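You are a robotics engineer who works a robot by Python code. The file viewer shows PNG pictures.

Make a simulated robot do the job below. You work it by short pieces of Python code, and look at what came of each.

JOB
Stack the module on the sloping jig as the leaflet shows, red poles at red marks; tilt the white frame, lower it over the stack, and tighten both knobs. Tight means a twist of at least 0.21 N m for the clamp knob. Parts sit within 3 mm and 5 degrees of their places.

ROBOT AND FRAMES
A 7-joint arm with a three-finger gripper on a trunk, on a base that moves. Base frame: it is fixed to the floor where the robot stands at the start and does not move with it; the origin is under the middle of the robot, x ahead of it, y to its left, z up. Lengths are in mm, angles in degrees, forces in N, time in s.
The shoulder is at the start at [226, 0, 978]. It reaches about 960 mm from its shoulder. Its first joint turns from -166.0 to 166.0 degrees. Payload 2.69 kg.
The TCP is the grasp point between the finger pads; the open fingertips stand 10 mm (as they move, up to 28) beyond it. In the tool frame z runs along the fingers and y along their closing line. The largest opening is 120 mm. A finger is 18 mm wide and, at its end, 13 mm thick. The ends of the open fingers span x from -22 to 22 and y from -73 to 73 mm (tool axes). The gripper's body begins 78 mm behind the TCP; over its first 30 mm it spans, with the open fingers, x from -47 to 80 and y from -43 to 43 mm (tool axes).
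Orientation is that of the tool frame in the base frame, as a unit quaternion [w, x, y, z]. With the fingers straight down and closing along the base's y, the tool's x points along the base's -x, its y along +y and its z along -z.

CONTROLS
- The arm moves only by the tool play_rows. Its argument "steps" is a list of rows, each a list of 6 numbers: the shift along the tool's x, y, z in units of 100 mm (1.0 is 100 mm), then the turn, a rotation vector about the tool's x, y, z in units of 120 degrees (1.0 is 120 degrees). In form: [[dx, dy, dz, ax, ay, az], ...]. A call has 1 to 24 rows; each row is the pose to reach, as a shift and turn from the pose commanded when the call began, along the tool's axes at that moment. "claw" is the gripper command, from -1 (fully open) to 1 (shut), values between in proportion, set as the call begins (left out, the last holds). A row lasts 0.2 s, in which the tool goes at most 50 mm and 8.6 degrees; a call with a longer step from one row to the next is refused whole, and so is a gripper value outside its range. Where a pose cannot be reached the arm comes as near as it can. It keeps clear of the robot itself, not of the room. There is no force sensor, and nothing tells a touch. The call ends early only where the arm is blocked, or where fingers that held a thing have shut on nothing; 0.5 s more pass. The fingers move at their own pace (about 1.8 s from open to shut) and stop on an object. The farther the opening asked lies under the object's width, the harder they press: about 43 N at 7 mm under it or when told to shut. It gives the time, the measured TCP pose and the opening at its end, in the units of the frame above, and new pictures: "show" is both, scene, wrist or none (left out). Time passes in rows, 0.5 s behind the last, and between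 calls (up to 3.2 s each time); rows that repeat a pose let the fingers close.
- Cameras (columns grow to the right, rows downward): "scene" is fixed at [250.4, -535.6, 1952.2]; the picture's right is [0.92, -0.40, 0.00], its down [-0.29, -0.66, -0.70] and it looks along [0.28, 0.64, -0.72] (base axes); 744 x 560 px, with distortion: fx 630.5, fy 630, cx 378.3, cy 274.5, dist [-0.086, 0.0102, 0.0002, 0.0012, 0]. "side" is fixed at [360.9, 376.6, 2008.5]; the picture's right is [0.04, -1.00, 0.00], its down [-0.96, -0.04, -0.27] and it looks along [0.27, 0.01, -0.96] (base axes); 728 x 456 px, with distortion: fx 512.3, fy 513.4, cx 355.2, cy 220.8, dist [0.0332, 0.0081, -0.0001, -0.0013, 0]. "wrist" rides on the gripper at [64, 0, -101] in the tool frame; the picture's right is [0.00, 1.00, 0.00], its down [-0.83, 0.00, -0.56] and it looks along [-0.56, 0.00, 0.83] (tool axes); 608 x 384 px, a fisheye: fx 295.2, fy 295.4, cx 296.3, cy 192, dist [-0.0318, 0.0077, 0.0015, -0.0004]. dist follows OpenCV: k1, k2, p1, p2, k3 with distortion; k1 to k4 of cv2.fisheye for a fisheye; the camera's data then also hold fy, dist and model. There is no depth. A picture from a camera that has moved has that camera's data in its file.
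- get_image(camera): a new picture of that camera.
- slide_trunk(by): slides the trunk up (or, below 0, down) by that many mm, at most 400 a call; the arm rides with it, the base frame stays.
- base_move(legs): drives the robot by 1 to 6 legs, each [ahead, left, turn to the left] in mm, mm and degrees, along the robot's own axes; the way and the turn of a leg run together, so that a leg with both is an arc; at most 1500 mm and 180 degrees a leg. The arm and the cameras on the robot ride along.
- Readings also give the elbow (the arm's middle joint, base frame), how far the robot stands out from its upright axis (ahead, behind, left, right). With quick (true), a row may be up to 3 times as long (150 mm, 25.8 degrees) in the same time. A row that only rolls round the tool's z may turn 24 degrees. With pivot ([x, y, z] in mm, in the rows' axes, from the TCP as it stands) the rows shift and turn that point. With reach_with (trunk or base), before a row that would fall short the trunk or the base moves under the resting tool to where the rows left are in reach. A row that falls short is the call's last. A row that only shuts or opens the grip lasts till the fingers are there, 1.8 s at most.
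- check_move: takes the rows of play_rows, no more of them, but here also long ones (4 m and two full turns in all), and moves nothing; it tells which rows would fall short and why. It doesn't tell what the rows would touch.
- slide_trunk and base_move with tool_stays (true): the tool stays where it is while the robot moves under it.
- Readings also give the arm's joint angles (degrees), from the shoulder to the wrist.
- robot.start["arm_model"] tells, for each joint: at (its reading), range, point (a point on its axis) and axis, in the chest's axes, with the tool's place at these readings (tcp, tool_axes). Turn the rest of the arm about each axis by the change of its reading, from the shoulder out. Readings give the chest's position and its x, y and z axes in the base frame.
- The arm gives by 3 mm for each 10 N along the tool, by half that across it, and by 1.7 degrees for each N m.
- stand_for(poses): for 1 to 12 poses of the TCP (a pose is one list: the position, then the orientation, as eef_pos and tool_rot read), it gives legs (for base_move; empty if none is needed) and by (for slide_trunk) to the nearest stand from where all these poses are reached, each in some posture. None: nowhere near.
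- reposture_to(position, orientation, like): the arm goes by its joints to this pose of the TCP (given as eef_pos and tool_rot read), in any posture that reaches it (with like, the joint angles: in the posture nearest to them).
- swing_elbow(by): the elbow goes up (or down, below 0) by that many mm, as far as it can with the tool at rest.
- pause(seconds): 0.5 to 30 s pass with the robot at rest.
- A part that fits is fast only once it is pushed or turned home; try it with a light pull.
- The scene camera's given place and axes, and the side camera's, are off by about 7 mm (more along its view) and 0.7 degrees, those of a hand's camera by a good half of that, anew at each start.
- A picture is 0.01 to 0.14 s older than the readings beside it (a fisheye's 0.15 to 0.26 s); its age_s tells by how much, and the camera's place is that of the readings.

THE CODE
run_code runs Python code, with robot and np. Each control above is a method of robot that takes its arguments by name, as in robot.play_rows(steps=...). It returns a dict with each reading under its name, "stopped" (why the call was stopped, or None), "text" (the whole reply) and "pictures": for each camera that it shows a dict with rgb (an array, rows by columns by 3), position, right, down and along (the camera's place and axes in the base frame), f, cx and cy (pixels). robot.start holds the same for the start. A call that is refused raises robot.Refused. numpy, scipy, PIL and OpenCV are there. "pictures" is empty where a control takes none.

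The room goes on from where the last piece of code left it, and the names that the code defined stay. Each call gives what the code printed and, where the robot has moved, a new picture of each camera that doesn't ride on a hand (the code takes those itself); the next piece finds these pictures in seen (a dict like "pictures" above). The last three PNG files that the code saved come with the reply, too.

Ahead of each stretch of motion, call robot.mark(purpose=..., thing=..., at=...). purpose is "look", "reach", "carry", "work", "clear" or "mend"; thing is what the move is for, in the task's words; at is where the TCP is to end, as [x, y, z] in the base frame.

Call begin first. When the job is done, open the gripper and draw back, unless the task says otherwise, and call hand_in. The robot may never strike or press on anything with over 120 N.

Request:
begin()

```text
The code runs in /workdir/runs/start0.
t: 0.0
eef_pos: [503.4, 221.9, 1109.0]
tool_rot: [0.0, -0.001, 1.0, 0.001]
opening: 120.0
joint angles: [27.0, 123.0, -54.7, 101.4, -47.4, 111.5, -86.3]
elbow: [498.8, -104.6, 1190.8]
trunk travel left (down, up): [-555.0, 59.0]
robot x, y, heading: [3.6, -3.5, -0.1]
stands out: [579.0, 306.0, 306.0, 306.0]
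chest position: [126.1, -0.1, 976.9]
chest axes: [[1.0, 0.0, 0.0], [0.0, 1.0, 0.0], [0.0, 0.0, 1.0]]
at 0 s; pictures: scene, side
```

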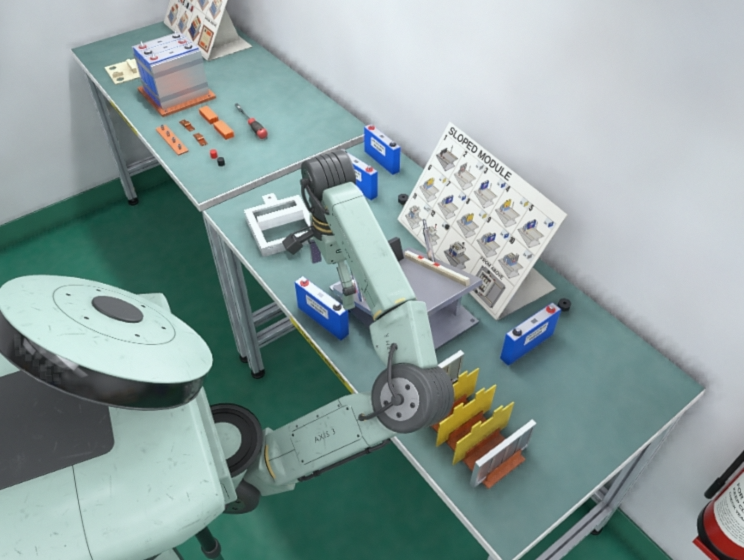

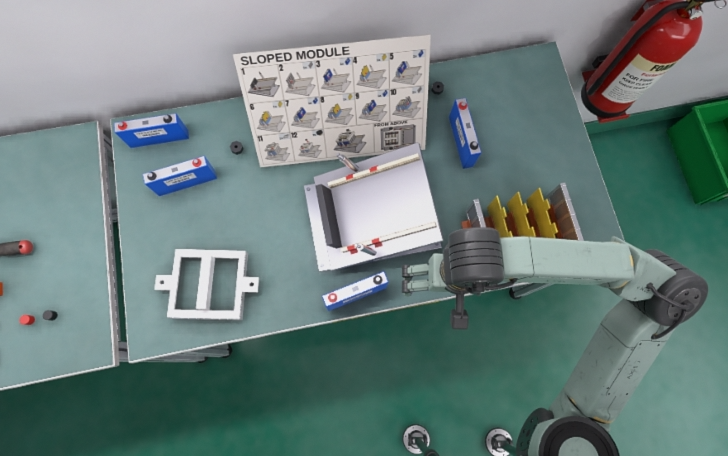

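```python
import cv2, os
from PIL import Image
print(robot.start.keys())
print(robot.start['text'])
print(robot.start['arm_model'])
P={}
for c in ['scene','side','wrist']:
    r=robot.get_image(camera=c)
    P[c]=r['pictures'][c]
    print(c,{k:v for k,v in P[c].items() if k!='rgb'})
def crop(p,box,s,name):
    im=p['rgb'] if isinstance(p,dict) else p
    x0,y0,x1,y1=box
    Image.fromarray(im[y0:y1,x0:x1]).resize((int((x1-x0)*s),int((y1-y0)*s)),Image.LANCZOS).save(name)
crop(P['side'],(225,25,445,175),6,'a.png')
crop(P['scene'],(385,110,580,330),5,'b.png')
crop(P['wrist'],(0,0,608,384),2,'c.png')
```

```text
dict_keys(['stopped', 'text', 't', 'eef_pos', 'tool_rot', 'opening', 'joint angles', 'elbow', 'trunk travel left (down, up)', 'robot x, y, heading', 'stands out', 'chest position', 'chest axes', 'pictures', 'arm_model'])
t: 0.0
eef_pos: [503.4, 221.9, 1109.0]
tool_rot: [0.0, -0.001, 1.0, 0.001]
opening: 120.0
joint angles: [27.0, 123.0, -54.7, 101.4, -47.4, 111.5, -86.3]
elbow: [498.8, -104.6, 1190.8]
trunk travel left (down, up): [-555.0, 59.0]
robot x, y, heading: [3.6, -3.5, -0.1]
stands out: [579.0, 306.0, 306.0, 306.0]
chest position: [126.1, -0.1, 976.9]
chest axes: [[1.0, 0.0, 0.0], [0.0, 1.0, 0.0], [0.0, 0.0, 1.0]]
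{'at': [26.95, 122.98, -54.7, 101.44, -47.43, 111.47, -86.34], 'range': [[-164.0, 164.0], [-66.0, 124.0], [-147.0, 147.0], [2.0, 147.0], [-164.0, 164.0], [-115.0, 115.0], [-172.0, 172.0]], 'point': [[100.0, 0.0, 100.0], [100.0, 0.0, 0.0], [180.8, -41.1, 58.8], [372.3, -106.2, 213.1], [391.8, -6.3, 277.6], [377.0, 220.9, 367.5], [377.0, 221.0, 297.5]], 'axis': [[0.0, 0.0, -1.0], [-0.4533, -0.8914, 0.0], [0.7477, -0.3802, 0.5444], [-0.658, -0.3138, 0.6846], [-0.0606, 0.9282, 0.3671], [-0.9979, -0.0649, -0.0007], [0.0007, 0.0012, -1.0]], 'slides': [False, False, False, False, False, False, False], 'tcp': [377.1, 221.2, 132.1], 'tool_axes': [[-1.0, -0.0012, -0.0007], [-0.0012, 1.0, 0.0012], [0.0007, 0.0012, -1.0]]}
scene {'position': array([ 250.4, -535.6, 1952.2]), 'right': array([ 0.9165, -0.4   ,  0.    ]), 'down': array([-0.2871, -0.6578, -0.6963]), 'along': array([ 0.2785,  0.6382, -0.7178]), 'f': 630.5, 'cx': 378.3, 'cy': 274.5, 'fy': 630.0, 'dist': array([-0.086 ,  0.0102,  0.0002,  0.0012,  0.    ]), 'model': 'radial', 'age_s': 0.086}
side {'position': array([ 360.9,  376.6, 2008.5]), 'right': array([ 0.0369, -0.9993,  0.    ]), 'down': array([-0.9628, -0.0355, -0.2678]), 'along': array([ 0.2676,  0.0099, -0.9635]), 'f': 512.3, 'cx': 355.2, 'cy': 220.8, 'fy': 513.4, 'dist': array([ 0.0332,  0.0081, -0.0001, -0.0013,  0.    ]), 'model': 'radial', 'age_s': 0.113}
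wrist {'position': array([ 438. ,  220.9, 1210.3]), 'right': array([-5.7e-03,  1.0e+00,  8.0e-04]), 'down': array([0.8312, 0.0043, 0.556 ]), 'along': array([ 0.556 ,  0.0039, -0.8312]), 'f': 295.2, 'cx': 296.3, 'cy': 192.0, 'fy': 295.4, 'dist': array([-0.0318,  0.0077,  0.0015, -0.0004]), 'model': 'fisheye', 'age_s': 0.181}
at 0 s; pictures: a.png, b.png, c.png
```

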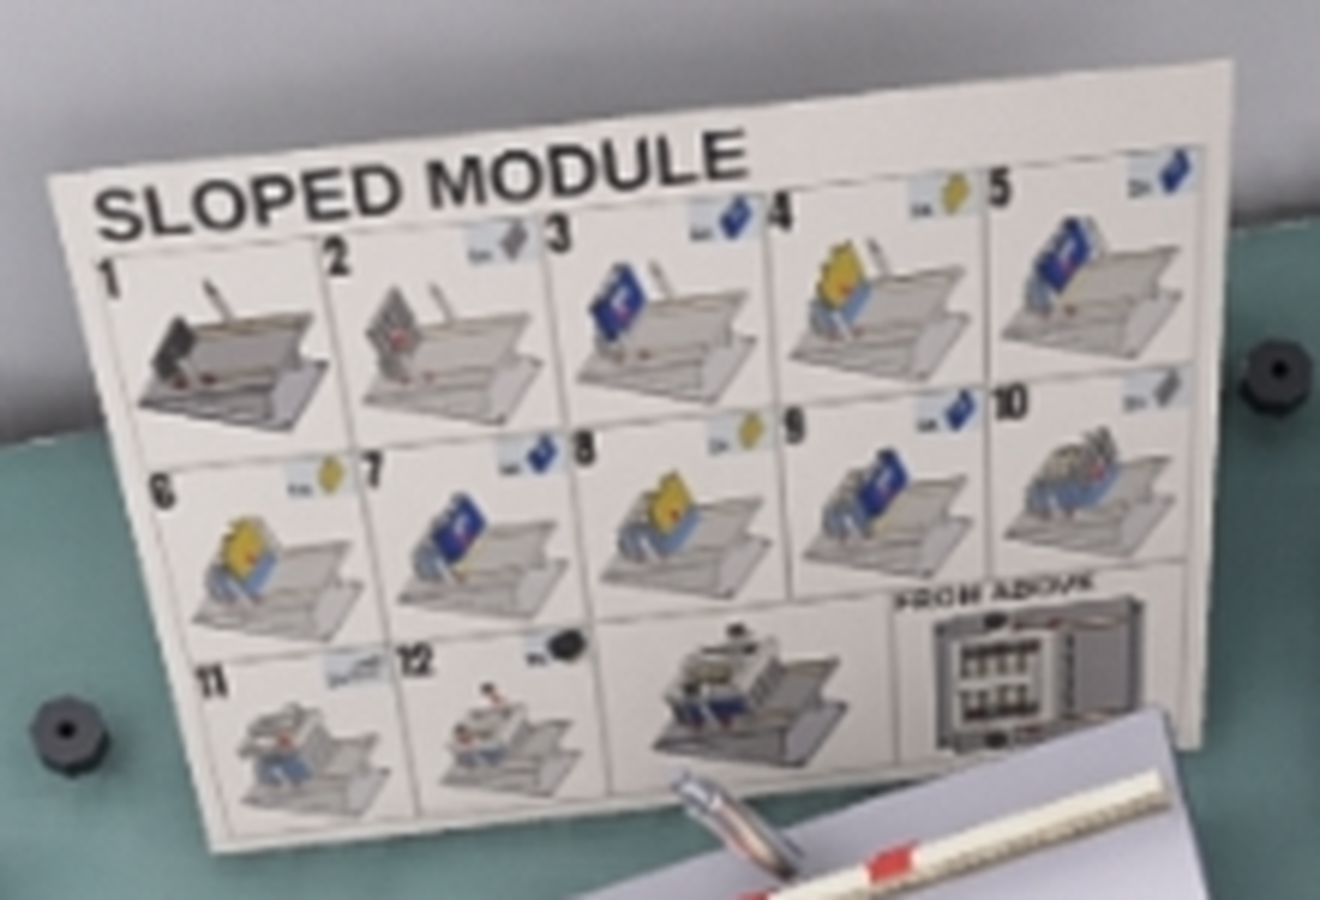

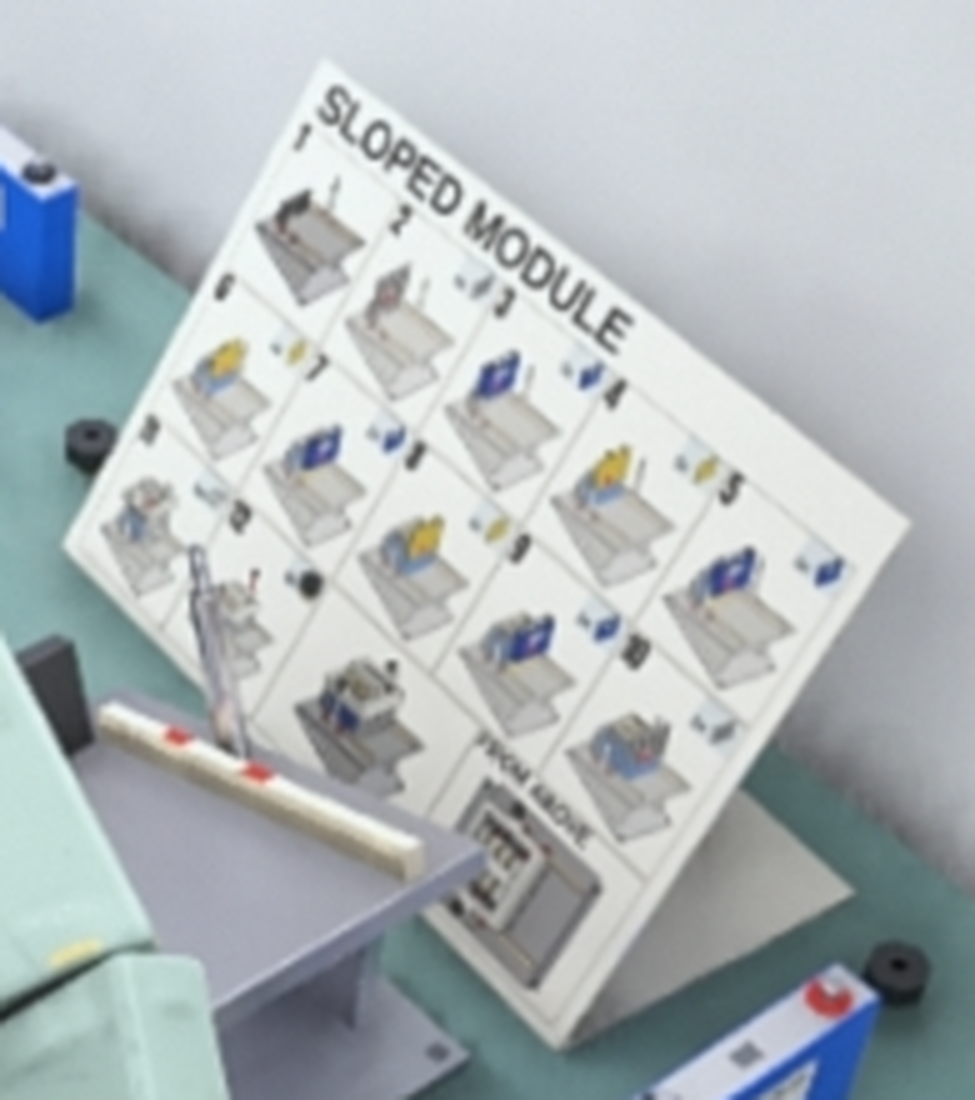

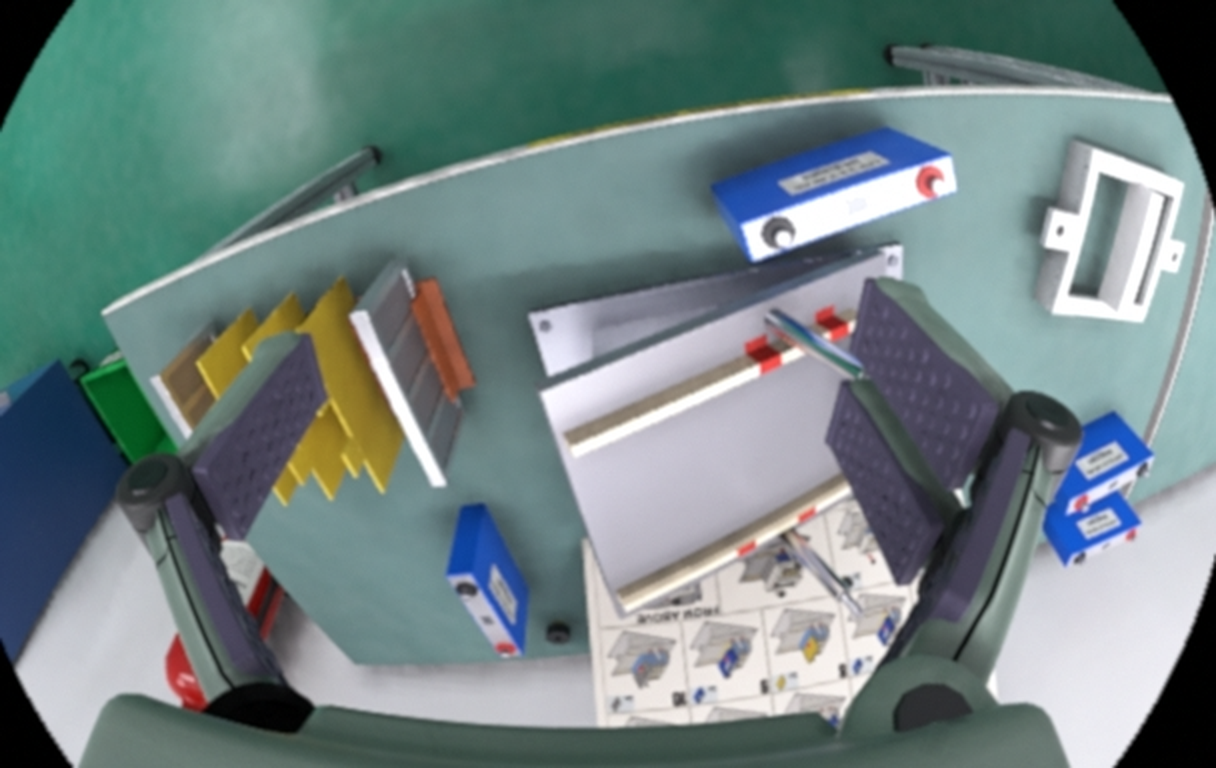

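```python
def grab(c,n=4):
    ims=[]
    for i in range(n):
        p=robot.get_image(camera=c)['pictures'][c]
        ims.append(p['rgb'].astype(float))
    p=dict(p); p['rgb']=np.clip(np.mean(ims,0),0,255).astype(np.uint8); 
    return p
P0={c:grab(c,6) for c in ['scene','side','wrist']}
print(np.abs(P0['side']['rgb'].astype(int)-P['side']['rgb']).mean())
crop(P0['side'],(290,130,460,320),6,'a.png')
crop(P0['scene'],(410,335,560,505),7,'b.png')
crop(P0['side'],(440,165,600,265),8,'c.png')
```

```text
0.7048811933680355
at 0 s; pictures: a.png, b.png, c.png
```

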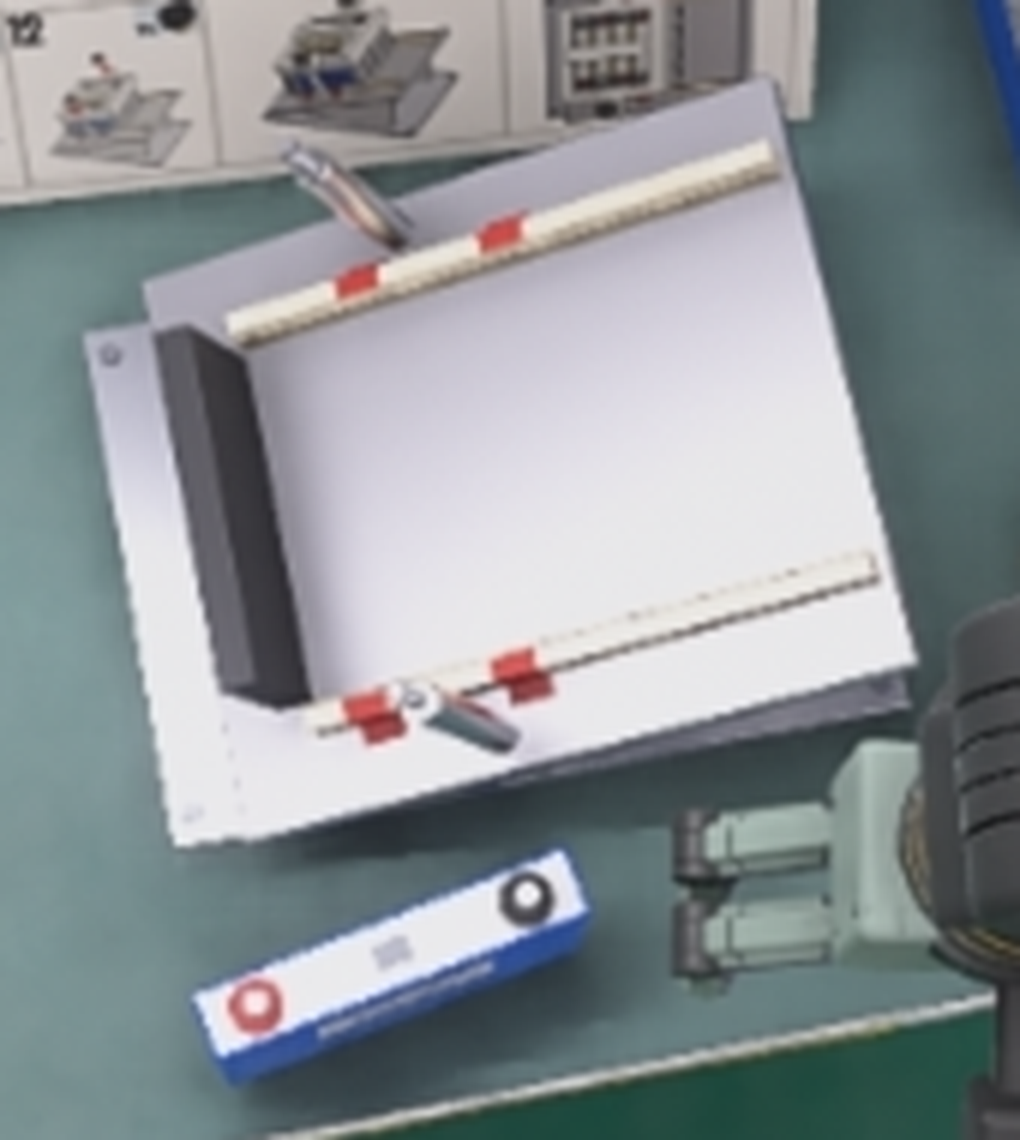

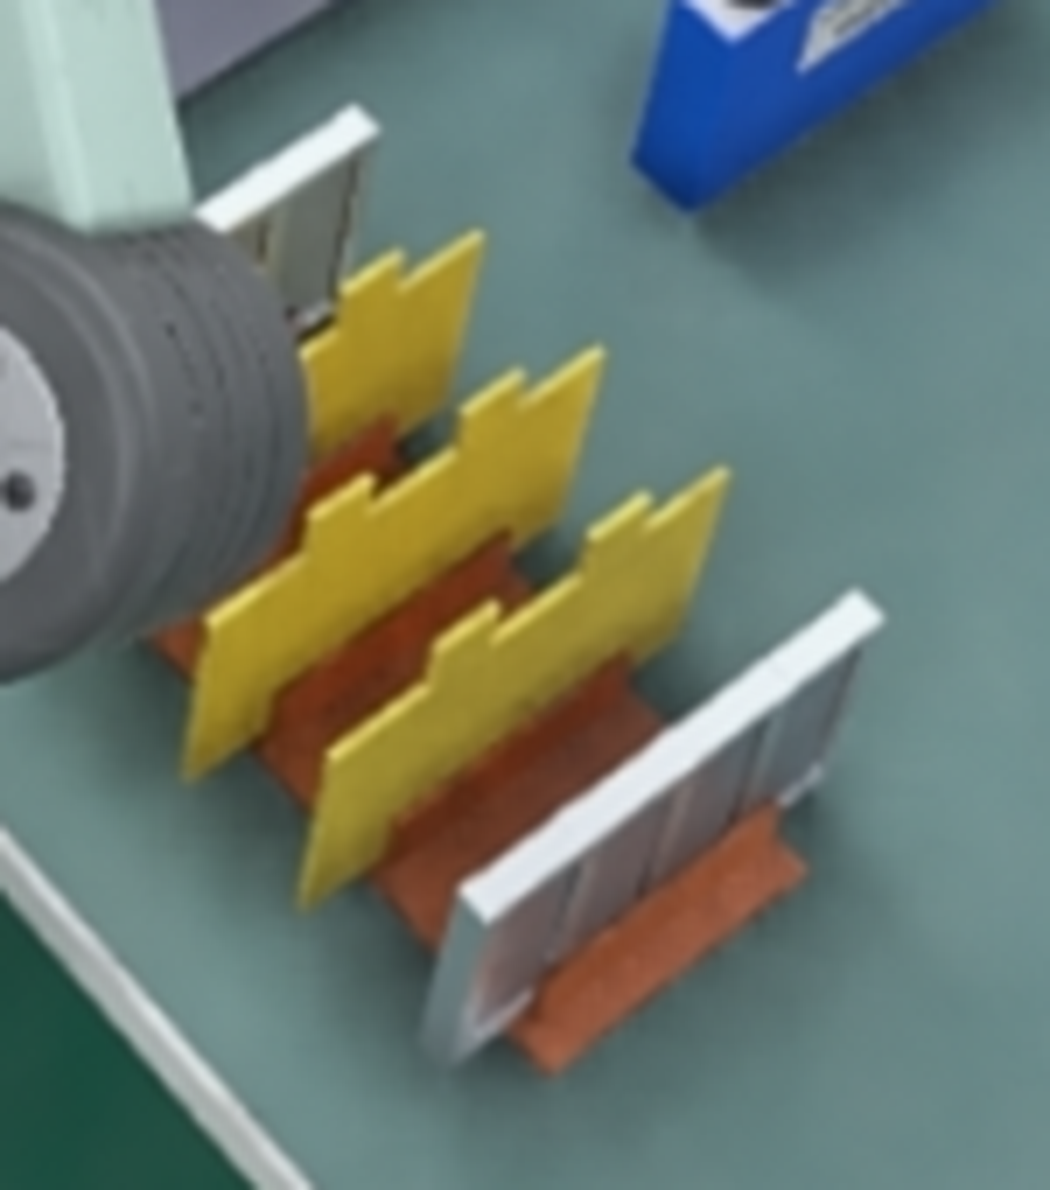

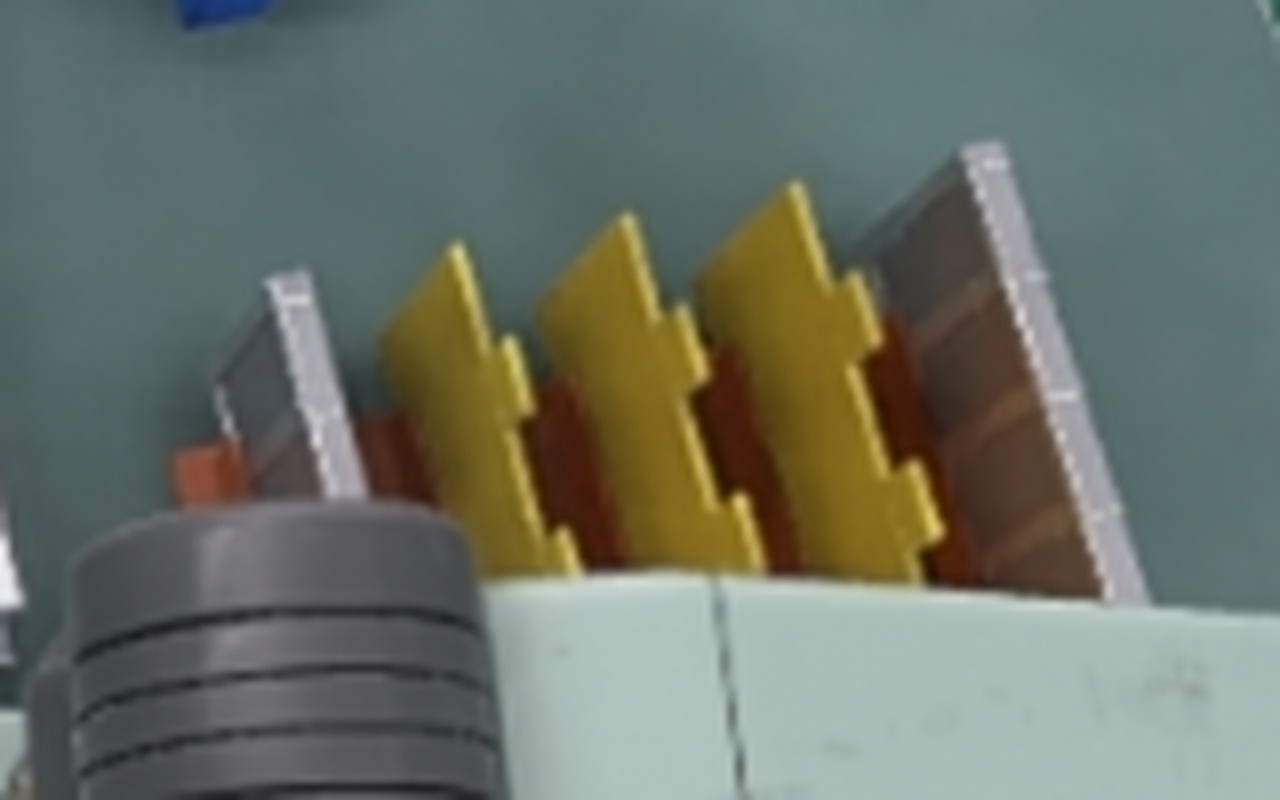

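```python
crop(P0['side'],(140,235,275,335),9,'a.png')
crop(P0['scene'],(230,110,430,350),5,'b.png')
crop(P0['wrist'],(490,55,608,295),5,'c.png')
```

```text
at 0 s; pictures: a.png, b.png, c.png
```

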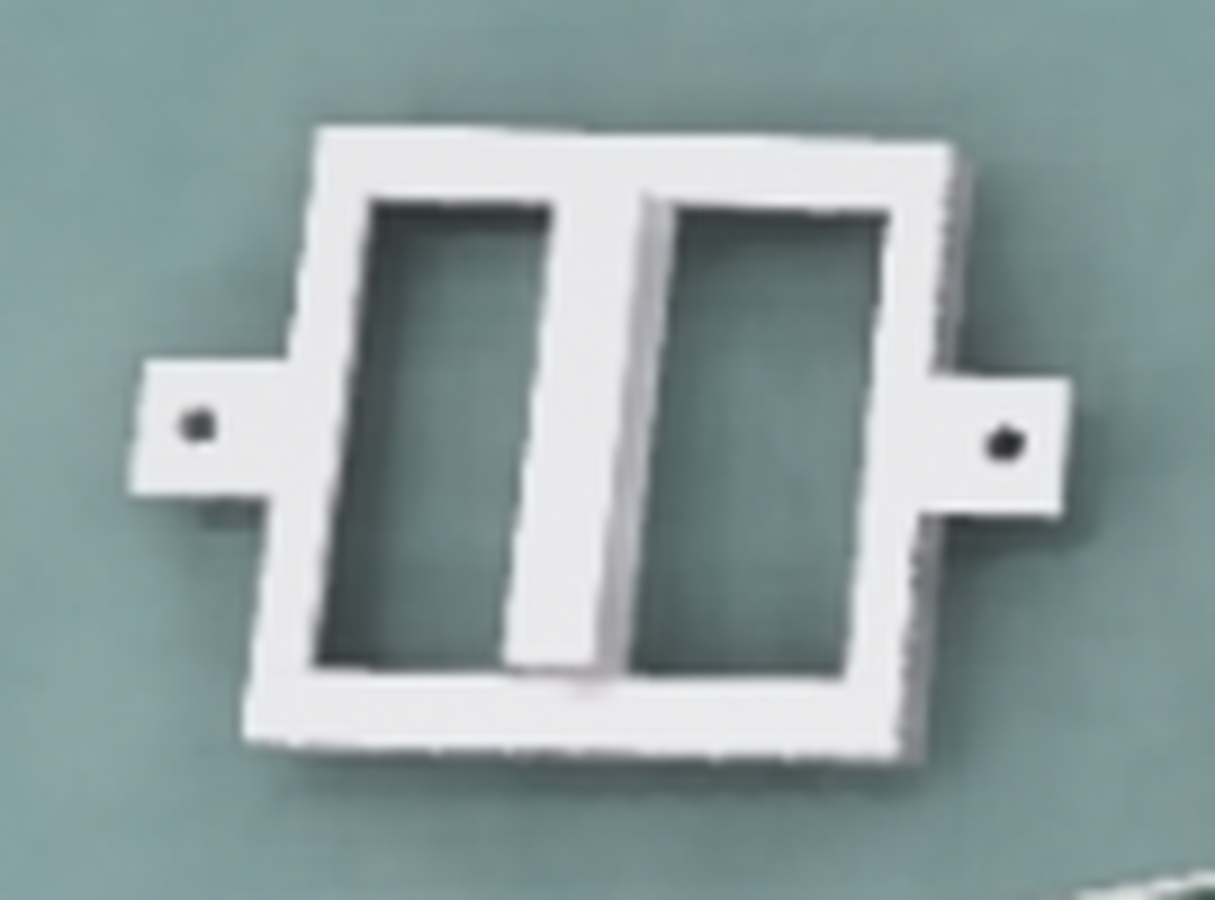

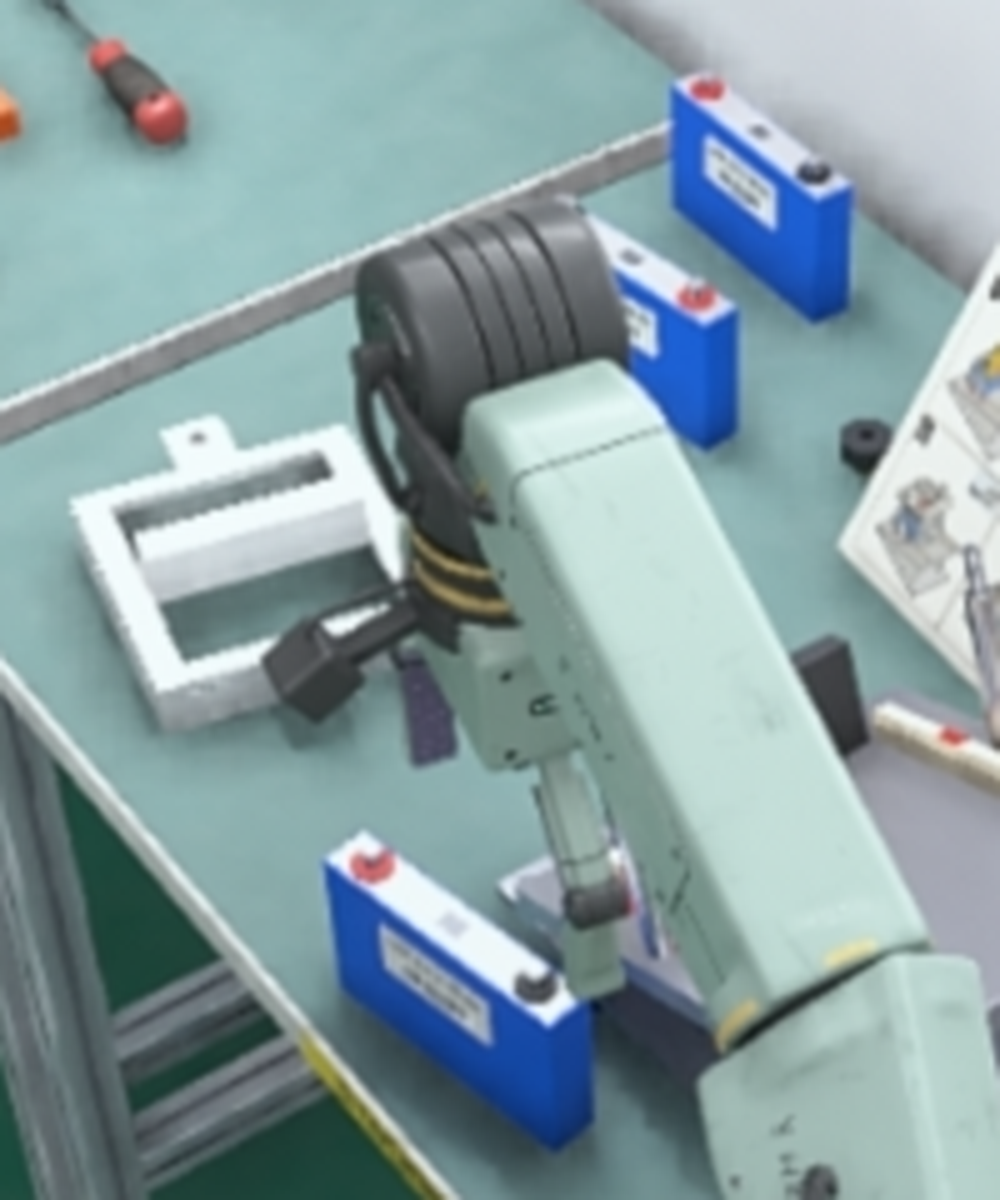

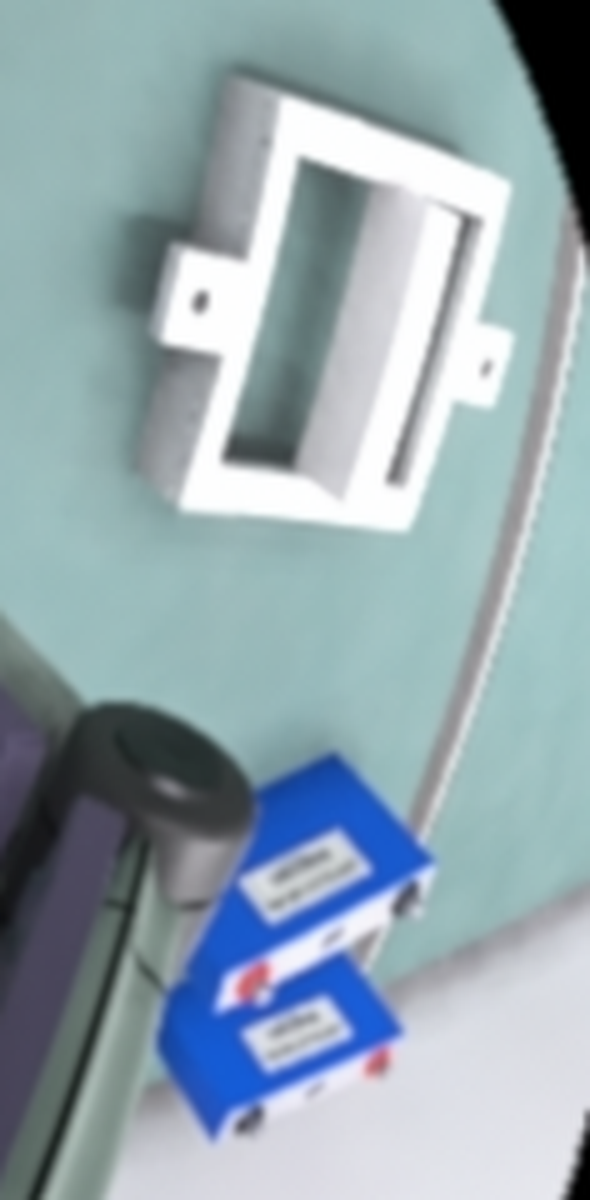

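```python
crop(P0['wrist'],(250,50,490,330),4.5,'a.png')
crop(P0['wrist'],(40,110,300,340),5,'b.png')
crop(P0['side'],(100,100,260,210),8,'c.png')
```

```text
at 0 s; pictures: a.png, b.png, c.png
```

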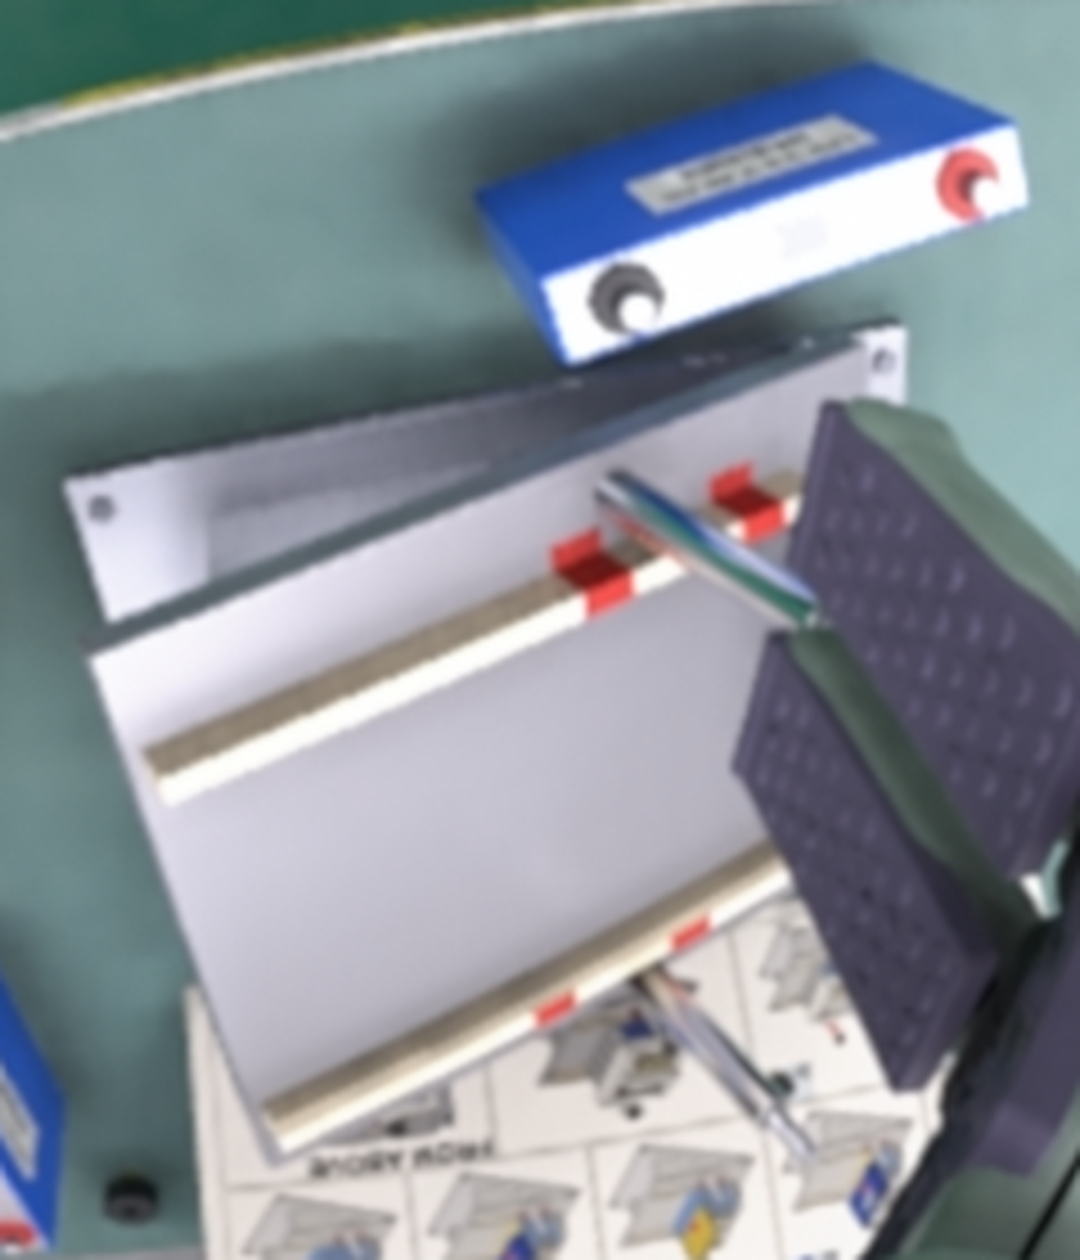

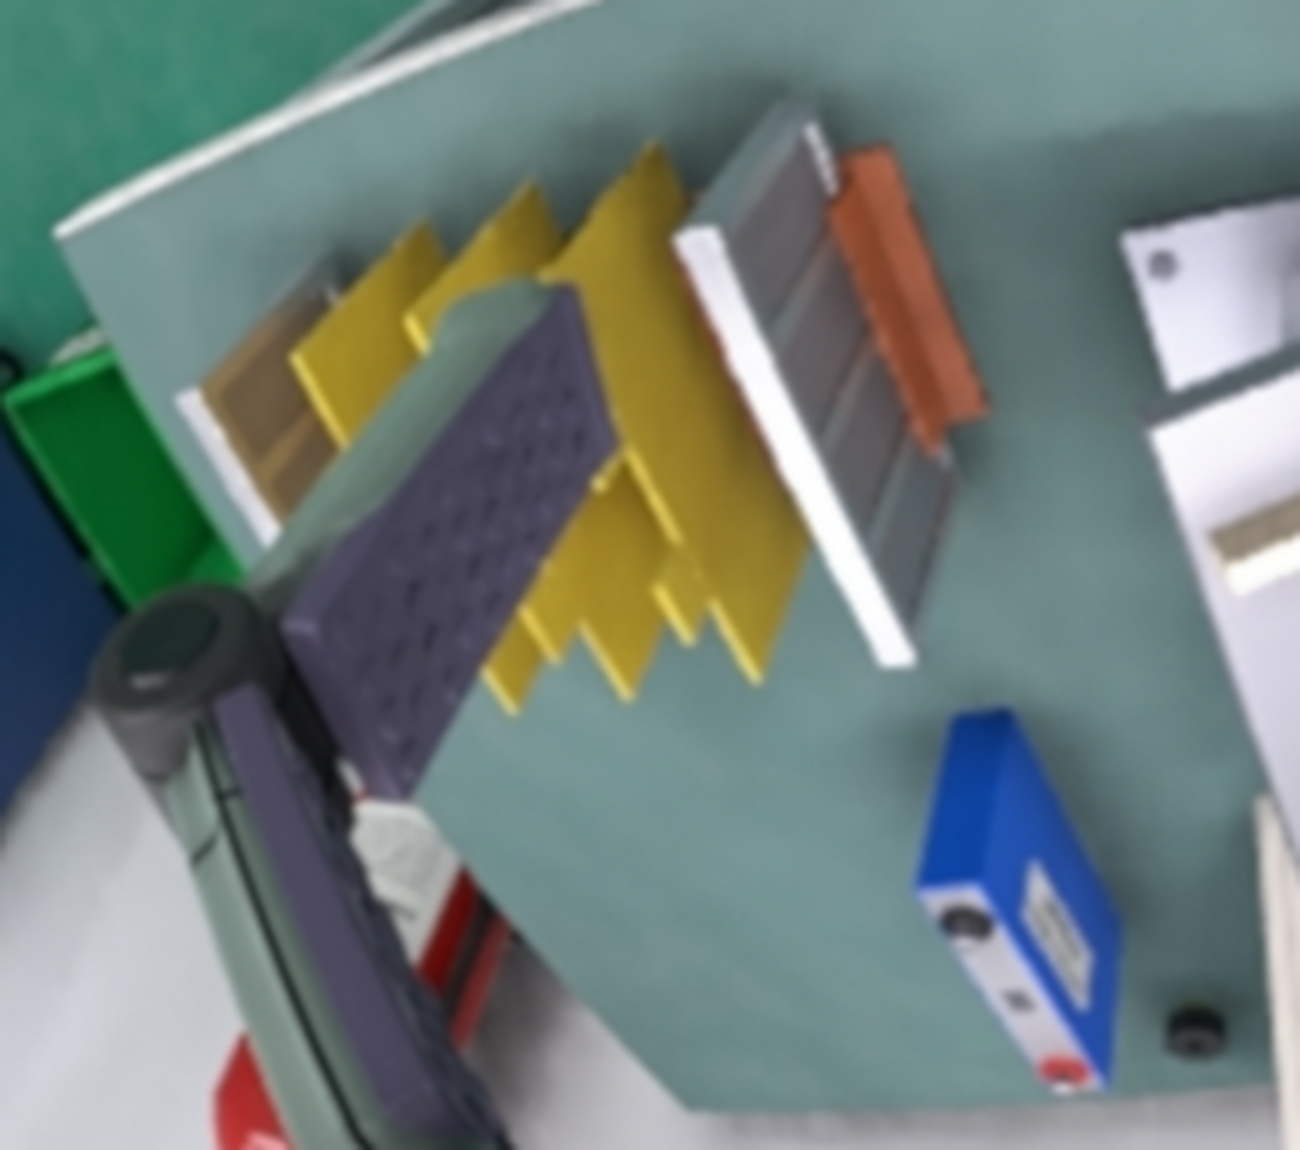

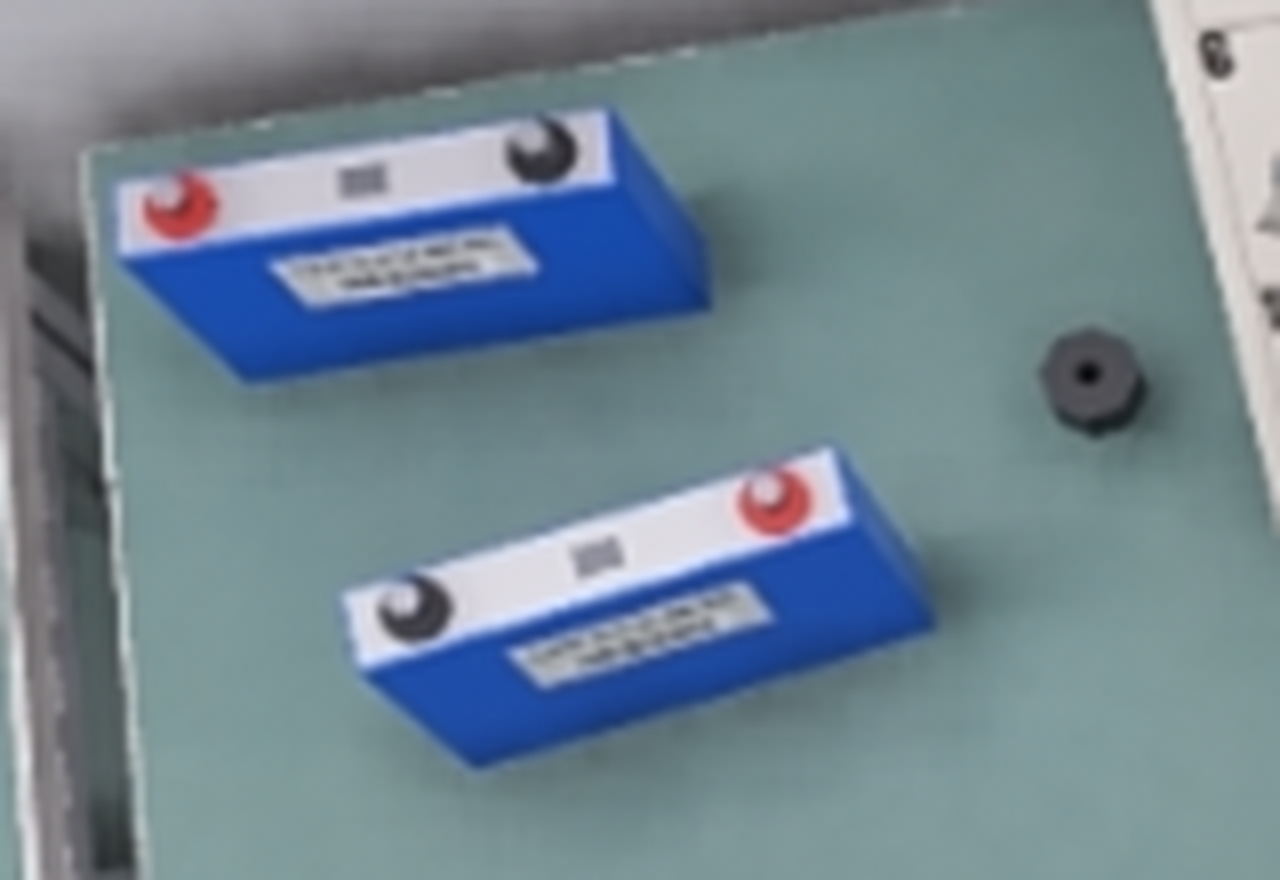

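```python
lib=r'''
import numpy as np, cv2
from scipy.spatial.transform import Rotation as Rot, Slerp
from scipy.optimize import least_squares
from PIL import Image, ImageDraw
def q2R(q): return Rot.from_quat([q[1],q[2],q[3],q[0]]).as_matrix()
def R2q(R):
    q=Rot.from_matrix(R).as_quat(); return [float(q[3]),float(q[0]),float(q[1]),float(q[2])]
def rv(v): return Rot.from_rotvec(np.radians(v)).as_matrix()
def camR(p):
    M=np.stack([p['right'],p['down'],p['along']],1); U,_,V=np.linalg.svd(M); return U@V
CORR={'scene':np.zeros(6),'side':np.zeros(6),'wrist':np.zeros(6)}
def kind(p):
    return 'wrist' if p['model']=='fisheye' else ('scene' if p['f']>600 else 'side')
def pose(p,corr=None):
    c=(corr or CORR)[kind(p)]
    if '_R' not in p: p['_R']=camR(p)
    R=p['_R']
    return R@rv(c[3:]), np.array(p['position'])+R@c[:3]
def projc(p,Q):
    d=p['dist']
    if p['model']=='fisheye':
        r=np.hypot(Q[:,0],Q[:,1])+1e-12; th=np.arctan2(r,Q[:,2])
        td=th*(1+d[0]*th**2+d[1]*th**4+d[2]*th**6+d[3]*th**8)
        x=Q[:,0]/r*td; y=Q[:,1]/r*td
    else:
        a=Q[:,0]/Q[:,2]; b=Q[:,1]/Q[:,2]; r2=a*a+b*b
        k=1+d[0]*r2+d[1]*r2**2+d[4]*r2**3
        x=a*k+2*d[2]*a*b+d[3]*(r2+2*a*a); y=b*k+d[2]*(r2+2*b*b)+2*d[3]*a*b
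    return np.stack([p['f']*x+p['cx'],p['fy']*y+p['cy']],1)
def proj(p,X,corr=None):
    R,t=pose(p,corr); X=np.atleast_2d(np.array(X,float))
    return projc(p,(X-t)@R)
def rayc(p,uv):
    uv=np.atleast_2d(np.array(uv,float)); d=p['dist']
    x=(uv[:,0]-p['cx'])/p['f']; y=(uv[:,1]-p['cy'])/p['fy']
    if p['model']=='fisheye':
        td=np.hypot(x,y)+1e-12; th=td.copy()
        for i in range(20): th=td/(1+d[0]*th**2+d[1]*th**4+d[2]*th**6+d[3]*th**8)
        return np.stack([x/td*np.sin(th),y/td*np.sin(th),np.cos(th)],1)
    K=np.array([[p['f'],0,p['cx']],[0,p['fy'],p['cy']],[0,0,1]])
    u=cv2.undistortPoints(uv.reshape(-1,1,2),K,np.array(d)).reshape(-1,2)
    v=np.c_[u,np.ones(len(u))]; return v/np.linalg.norm(v,axis=1)[:,None]
def ray(p,uv,corr=None):
    R,t=pose(p,corr); return t,rayc(p,uv)@R.T
def onplane(p,uv,z=None,o=None,n=None):
    if z is not None: o=np.array([0,0,z]); n=np.array([0,0,1.])
    t,d=ray(p,uv); s=((o-t)@n)/(d@n); return np.squeeze(t+d*s[:,None])
def tri(obs):
    A=np.zeros((3,3));b=np.zeros(3)
    for p,uv in obs:
        t,d=ray(p,uv); d=d[0]; M=np.eye(3)-np.outer(d,d); A+=M; b+=M@t
    return np.linalg.solve(A,b)
def C(x0,y0,s): return lambda X,Y:(x0+X/s-0.5,y0+Y/s-0.5)
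def overlay(p,box,s,name,segs=(),pts=(),gamma=1,uvs=()):
    x0,y0,x1,y1=box
    a=p['rgb'][y0:y1,x0:x1]
    if gamma!=1: a=(255*(a/255.)**gamma).astype(np.uint8)
    im=Image.fromarray(a).resize((int((x1-x0)*s),int((y1-y0)*s)),Image.BICUBIC)
    D=ImageDraw.Draw(im)
    for sg in segs:
        a,b=np.array(sg[0],float),np.array(sg[1],float)
        uv=proj(p,a+(b-a)*np.linspace(0,1,12)[:,None]); uv=(uv+0.5-[x0,y0])*s
        D.line([tuple(u) for u in uv],fill=sg[2] if len(sg)>2 else (255,0,255),width=1)
    U=[proj(p,X)[0] for X in pts]+[np.array(u) for u in uvs]
    for u in U:
        u=(u+0.5-[x0,y0])*s
        D.line([u[0]-4,u[1],u[0]+4,u[1]],fill=(0,255,0)); D.line([u[0],u[1]-4,u[0],u[1]+4],fill=(0,255,0))
    im.save(name)
'''
open('lib1.py','w').write(lib); exec(lib)
np.set_printoptions(precision=2,suppress=True,linewidth=160)
SC,SD,W0=P0['scene'],P0['side'],P0['wrist']
sA=C(290,130,6); sB=C(440,165,8); sF=C(140,235,9); sL=C(100,100,8); sT=C(225,25,6)
cA=C(230,110,5); cB=C(410,335,7); cT=C(385,110,5)
wA=C(250,50,4.5); wB=C(40,110,5); wF=C(490,55,5)
OBS={
'A_t1':[(SD,sA(218,1060)),(W0,wA(1016,122)),(SC,cA(323,860))],
'A_t2':[(SD,sA(193,998)),(W0,wA(1029,203)),(SC,cA(363,832))],
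'A_t3':[(SD,sA(563,846)),(W0,wA(568,365)),(SC,cA(590,997))],
'A_t4':[(SD,sA(590,908)),(W0,wA(540,280)),(SC,cA(550,1026))],
'A_b1':[(SD,sA(232,1087)),(W0,wA(872,60)),(SC,cA(340,985))],
'A_b4':[(W0,wA(474,192)),(SC,cA(555,1150))],
'base_nl':[(SD,sA(175,848)),(W0,wA(905,326)),(SC,cA(498,884))],
'base_nr':[(SD,sA(912,705)),(W0,wA(64,480))],
'scr_nl':[(SD,sA(192,812)),(W0,wA(883,360))],
'scr_nr':[(SD,sA(880,688)),(W0,wA(101,508))],
'deck_nh':[(SD,sA(917,660)),(W0,wA(90,657))],
'deck_nl':[(SD,sA(243,838)),(W0,wA(866,343))],
'deck_fh':[(SD,sA(772,76)),(W0,wA(277,1165)),(SC,cT(482,845))],
'deck_fl':[(SD,sA(143,285)),(SC,cT(122,690))],
'mk_n1':[(SD,sA(366,707)),(W0,wA(765,522))],
'mk_n3':[(SD,sA(513,664)),(W0,wA(609,598))],
'mk_f2':[(SD,sA(357,281)),(W0,wA(691,935)),(SC,cT(178,737))],
'mk_f4':[(SD,sA(502,233)),(W0,wA(555,1010)),(SC,cT(257,772))],
'postf_tip':[(SD,sA(292,153)),(W0,wA(812,1160)),(SC,cT(196,548))],
'postn_base':[(SD,sA(503,737)),(W0,wA(612,487))],
'knobR':[(SD,sT(1278,370)),(W0,wB(1195,1040)),(SC,cT(898,965))],
'knobL':[(SD,sL(1088,373)),(SC,cT(92,437))],
'C_t1':[(SD,sL(120,258)),(SC,cA(671,85)),(W0,wF(405,1032))],
'C_t4':[(SD,sL(615,183)),(SC,cA(820,203)),(W0,wF(214,1143))],
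'C_t3':[(SD,sL(610,107)),(SC,cA(853,184))],
'C_b4':[(SD,sL(712,308)),(SC,cA(815,322))],
'C_b1':[(SD,sL(245,384)),(SC,cA(672,205))],
'B_t4':[(SD,sL(853,520)),(SC,cA(705,326)),(W0,wF(228,975))],
'B_t3':[(SD,sL(835,446)),(SC,cA(738,305)),(W0,wF(215,1012))],
'B_b4':[(SD,sL(937,626)),(SC,cA(706,450))],
'B_t1':[(SD,sL(360,670)),(W0,wF(437,860))],
'B_b1':[(SD,sL(474,770)),(W0,wF(335,752))],
'F_nl':[(SD,sF(243,738)),(SC,cA(72,502)),(W0,wF(511,182))],
'F_nr':[(SD,sF(897,757)),(SC,cA(157,692)),(W0,wF(281,96))],
'F_fl':[(SD,sF(318,128)),(SC,cA(345,424)),(W0,wF(408,530))],
'F_fr':[(SD,sF(951,145)),(W0,wF(180,510))],
'F_hl':[(SD,sF(198,425)),(SC,cA(197,437)),(W0,wF(487,369))],
'F_hr':[(SD,sF(1005,443)),(W0,wF(201,301))],
'E1_fl':[(SD,sB(265,278)),(SC,cB(357,104)),(W0,wB(916,663))],
'E1_fr':[(SD,sB(305,270)),(SC,cB(380,127)),(W0,wB(882,665))],
'Y1_f':[(SD,sB(456,243)),(SC,cB(480,232)),(W0,wB(759,684))],
'Y2_f':[(SD,sB(627,212)),(SC,cB(601,348)),(W0,wB(629,700))],
'Y3_f':[(SD,sB(795,182)),(SC,cB(725,468)),(W0,wB(515,714))],
'Y3_n':[(SC,cB(329,755)),(W0,wB(294,355))],
'Y2_n':[(SC,cB(210,622)),(W0,wB(408,318))],
'Y3_nb':[(SC,cB(303,912)),(W0,wB(425,220))],
'Y2_nb':[(SC,cB(187,782)),(W0,wB(533,181))],
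'E2_fl':[(SD,sB(961,150)),(SC,cB(858,590))],
'E2_fr':[(SD,sB(1002,142)),(SC,cB(886,618))],
'E2_nl':[(W0,wB(197,390)),(SC,cB(459,888))],
'E2_nr':[(W0,wB(177,398)),(SC,cB(485,920))],
'rack_fl':[(SD,sB(172,452)),(W0,wB(990,410))],
'leaf_tl':[(SD,sT(48,176)),(SC,cT(322,60))],
'leaf_tr':[(SD,sT(1234,58)),(SC,cT(911,522))],
'leaf_bl':[(SD,sT(212,853)),(SC,cT(63,545))],
'leaf_br':[(SD,sT(1200,748)),(SC,cT(556,1048)),(W0,wA(188,988))],
}
names=list(OBS)
X0=np.array([tri(OBS[n]) for n in names])
def res(x):
    corr={'scene':x[:6],'side':x[6:12],'wrist':x[12:18]}
    X=x[18:].reshape(-1,3); r=[]
    for n,Xi in zip(names,X):
        for p,uv in OBS[n]: r+=list((proj(p,Xi,corr)[0]-uv)/0.4)
    r+=list(x[:6]/[4,4,6,.4,.4,.4])+list(x[6:12]/[4,4,6,.4,.4,.4])+list(x[12:18]/[2.2,2.2,3,.25,.25,.25])
    return np.array(r)
s=least_squares(res,np.r_[np.zeros(18),X0.ravel()],loss='soft_l1')
print(s.x[:18].reshape(3,6),np.sqrt(np.mean(s.fun**2)))
CORR.update({'scene':s.x[:6],'side':s.x[6:12],'wrist':s.x[12:18]})
PT=dict(zip(names,s.x[18:].reshape(-1,3)))
for n in names: print(n,PT[n],[round(float(np.linalg.norm(proj(p,PT[n])[0]-uv)),1) for p,uv in OBS[n]])
```

```text
[[ 2.23 -2.33  4.68 -0.6   0.42 -0.22]
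 [ 0.9  -0.53 -6.99  0.14  0.17  0.06]
 [-0.21 -1.26  0.2  -0.03  0.23  0.3 ]] 1.0725015191371008
A_t1 [480.12 440.79 893.13] [0.0, 0.1, 0.2]
A_t2 [502.64 451.02 892.39] [0.2, 0.1, 0.2]
A_t3 [562.77 317.51 890.98] [0.1, 0.1, 0.2]
A_t4 [539.33 307.06 892.46] [0.3, 0.3, 0.2]
A_b1 [479.89 439.62 805.24] [0.3, 0.2, 0.2]
A_b4 [538.16 306.21 806.41] [0.0, 0.0]
base_nl [571.25 466.74 811.26] [0.0, 0.1, 0.1]
base_nr [640.02 174.36 808.21] [0.2, 0.1]
scr_nl [585.39 460.94 810.66] [0.2, 0.1]
scr_nr [643.65 188.11 821.58] [0.3, 0.2]
deck_nh [628.3  192.56 931.06] [0.0, 0.0]
deck_nl [571.38 438.99 833.68] [0.3, 0.2]
deck_fh [854.34 248.03 933.69] [1.0, 0.4, 0.0]
deck_fl [798.03 490.49 835.37] [0.0, 0.0]
mk_n1 [615.97 392.3  877.38] [0.1, 0.0]
mk_n3 [629.9  337.28 899.24] [0.4, 0.2]
mk_f2 [782.75 402.13 889.01] [0.0, 0.1, 0.2]
mk_f4 [795.34 346.85 911.04] [0.3, 0.1, 0.2]
postf_tip [795.23 424.85 986.76] [0.5, 0.3, 0.8]
postn_base [606.08 340.27 876.82] [0.1, 0.1]
knobR [1062.43  183.12  824.86] [0.4, 0.6, 0.3]
knobL [876.46 690.81 824.61] [0.1, 0.1]
C_t1 [870.62 958.65 895.25] [0.2, 0.1, 0.1]
C_t4 [904.12 817.92 892.54] [0.7, 0.1, 6.6]
C_t3 [925.55 821.49 896.93] [0.2, 0.2]
C_b4 [901.28 815.66 809.29] [0.1, 0.2]
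C_b1 [869.49 958.1  808.97] [0.1, 0.2]
B_t4 [796.9  735.93 894.84] [0.2, 0.2, 0.3]
B_t3 [819.77 743.51 895.78] [0.1, 0.2, 0.2]
B_b4 [796.83 733.71 808.4 ] [0.1, 0.1]
B_t1 [745.3  871.29 894.4 ] [0.3, 0.3]
B_b1 [746.04 870.89 805.82] [0.2, 0.2]
F_nl [450.96 801.81 834.54] [0.3, 0.2, 0.3]
F_nr [452.24 638.83 833.53] [0.1, 0.4, 0.3]
F_fl [607.98 803.68 835.6 ] [0.2, 0.1, 0.1]
F_fr [609.2  639.23 836.95] [0.3, 0.2]
F_hl [529.39 823.61 836.34] [0.0, 0.3, 0.3]
F_hr [531.31 618.76 834.68] [0.2, 0.1]
E1_fl [733.6  115.49 899.42] [0.6, 0.1, 0.2]
E1_fr [735.6  104.76 899.31] [0.4, 0.3, 0.5]
Y1_f [745.78  61.71 898.32] [0.1, 0.4, 0.2]
Y2_f [756.88  12.54 898.21] [0.1, 0.1, 0.0]
Y3_f [767.87 -35.96 898.23] [0.0, 0.0, 0.0]
Y3_n [625.13 -68.98 897.28] [0.2, 0.1]
Y2_n [614.43 -20.64 896.95] [0.0, 0.0]
Y3_nb [626.75 -69.7  807.13] [0.1, 0.1]
Y2_nb [614.95 -20.98 807.77] [0.0, 0.0]
E2_fl [780.06 -84.16 898.41] [0.3, 0.2]
E2_fr [781.82 -95.3  899.93] [0.1, 0.1]
E2_nl [ 636.89 -117.    898.1 ] [0.1, 0.1]
E2_nr [ 639.01 -127.61  898.56] [0.2, 0.2]
rack_fl [708.54 125.38 802.44] [0.4, 0.2]
leaf_tl [ 978.03  652.14 1068.24] [0.3, 0.3]
leaf_tr [1042.16  237.3  1068.26] [0.0, 0.0]
leaf_bl [829.69 628.41 810.8 ] [0.0, 0.0]
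leaf_br [892.88 214.88 810.25] [0.2, 0.2, 0.0]
at 0 s; pictures: none, as the robot has not moved
```

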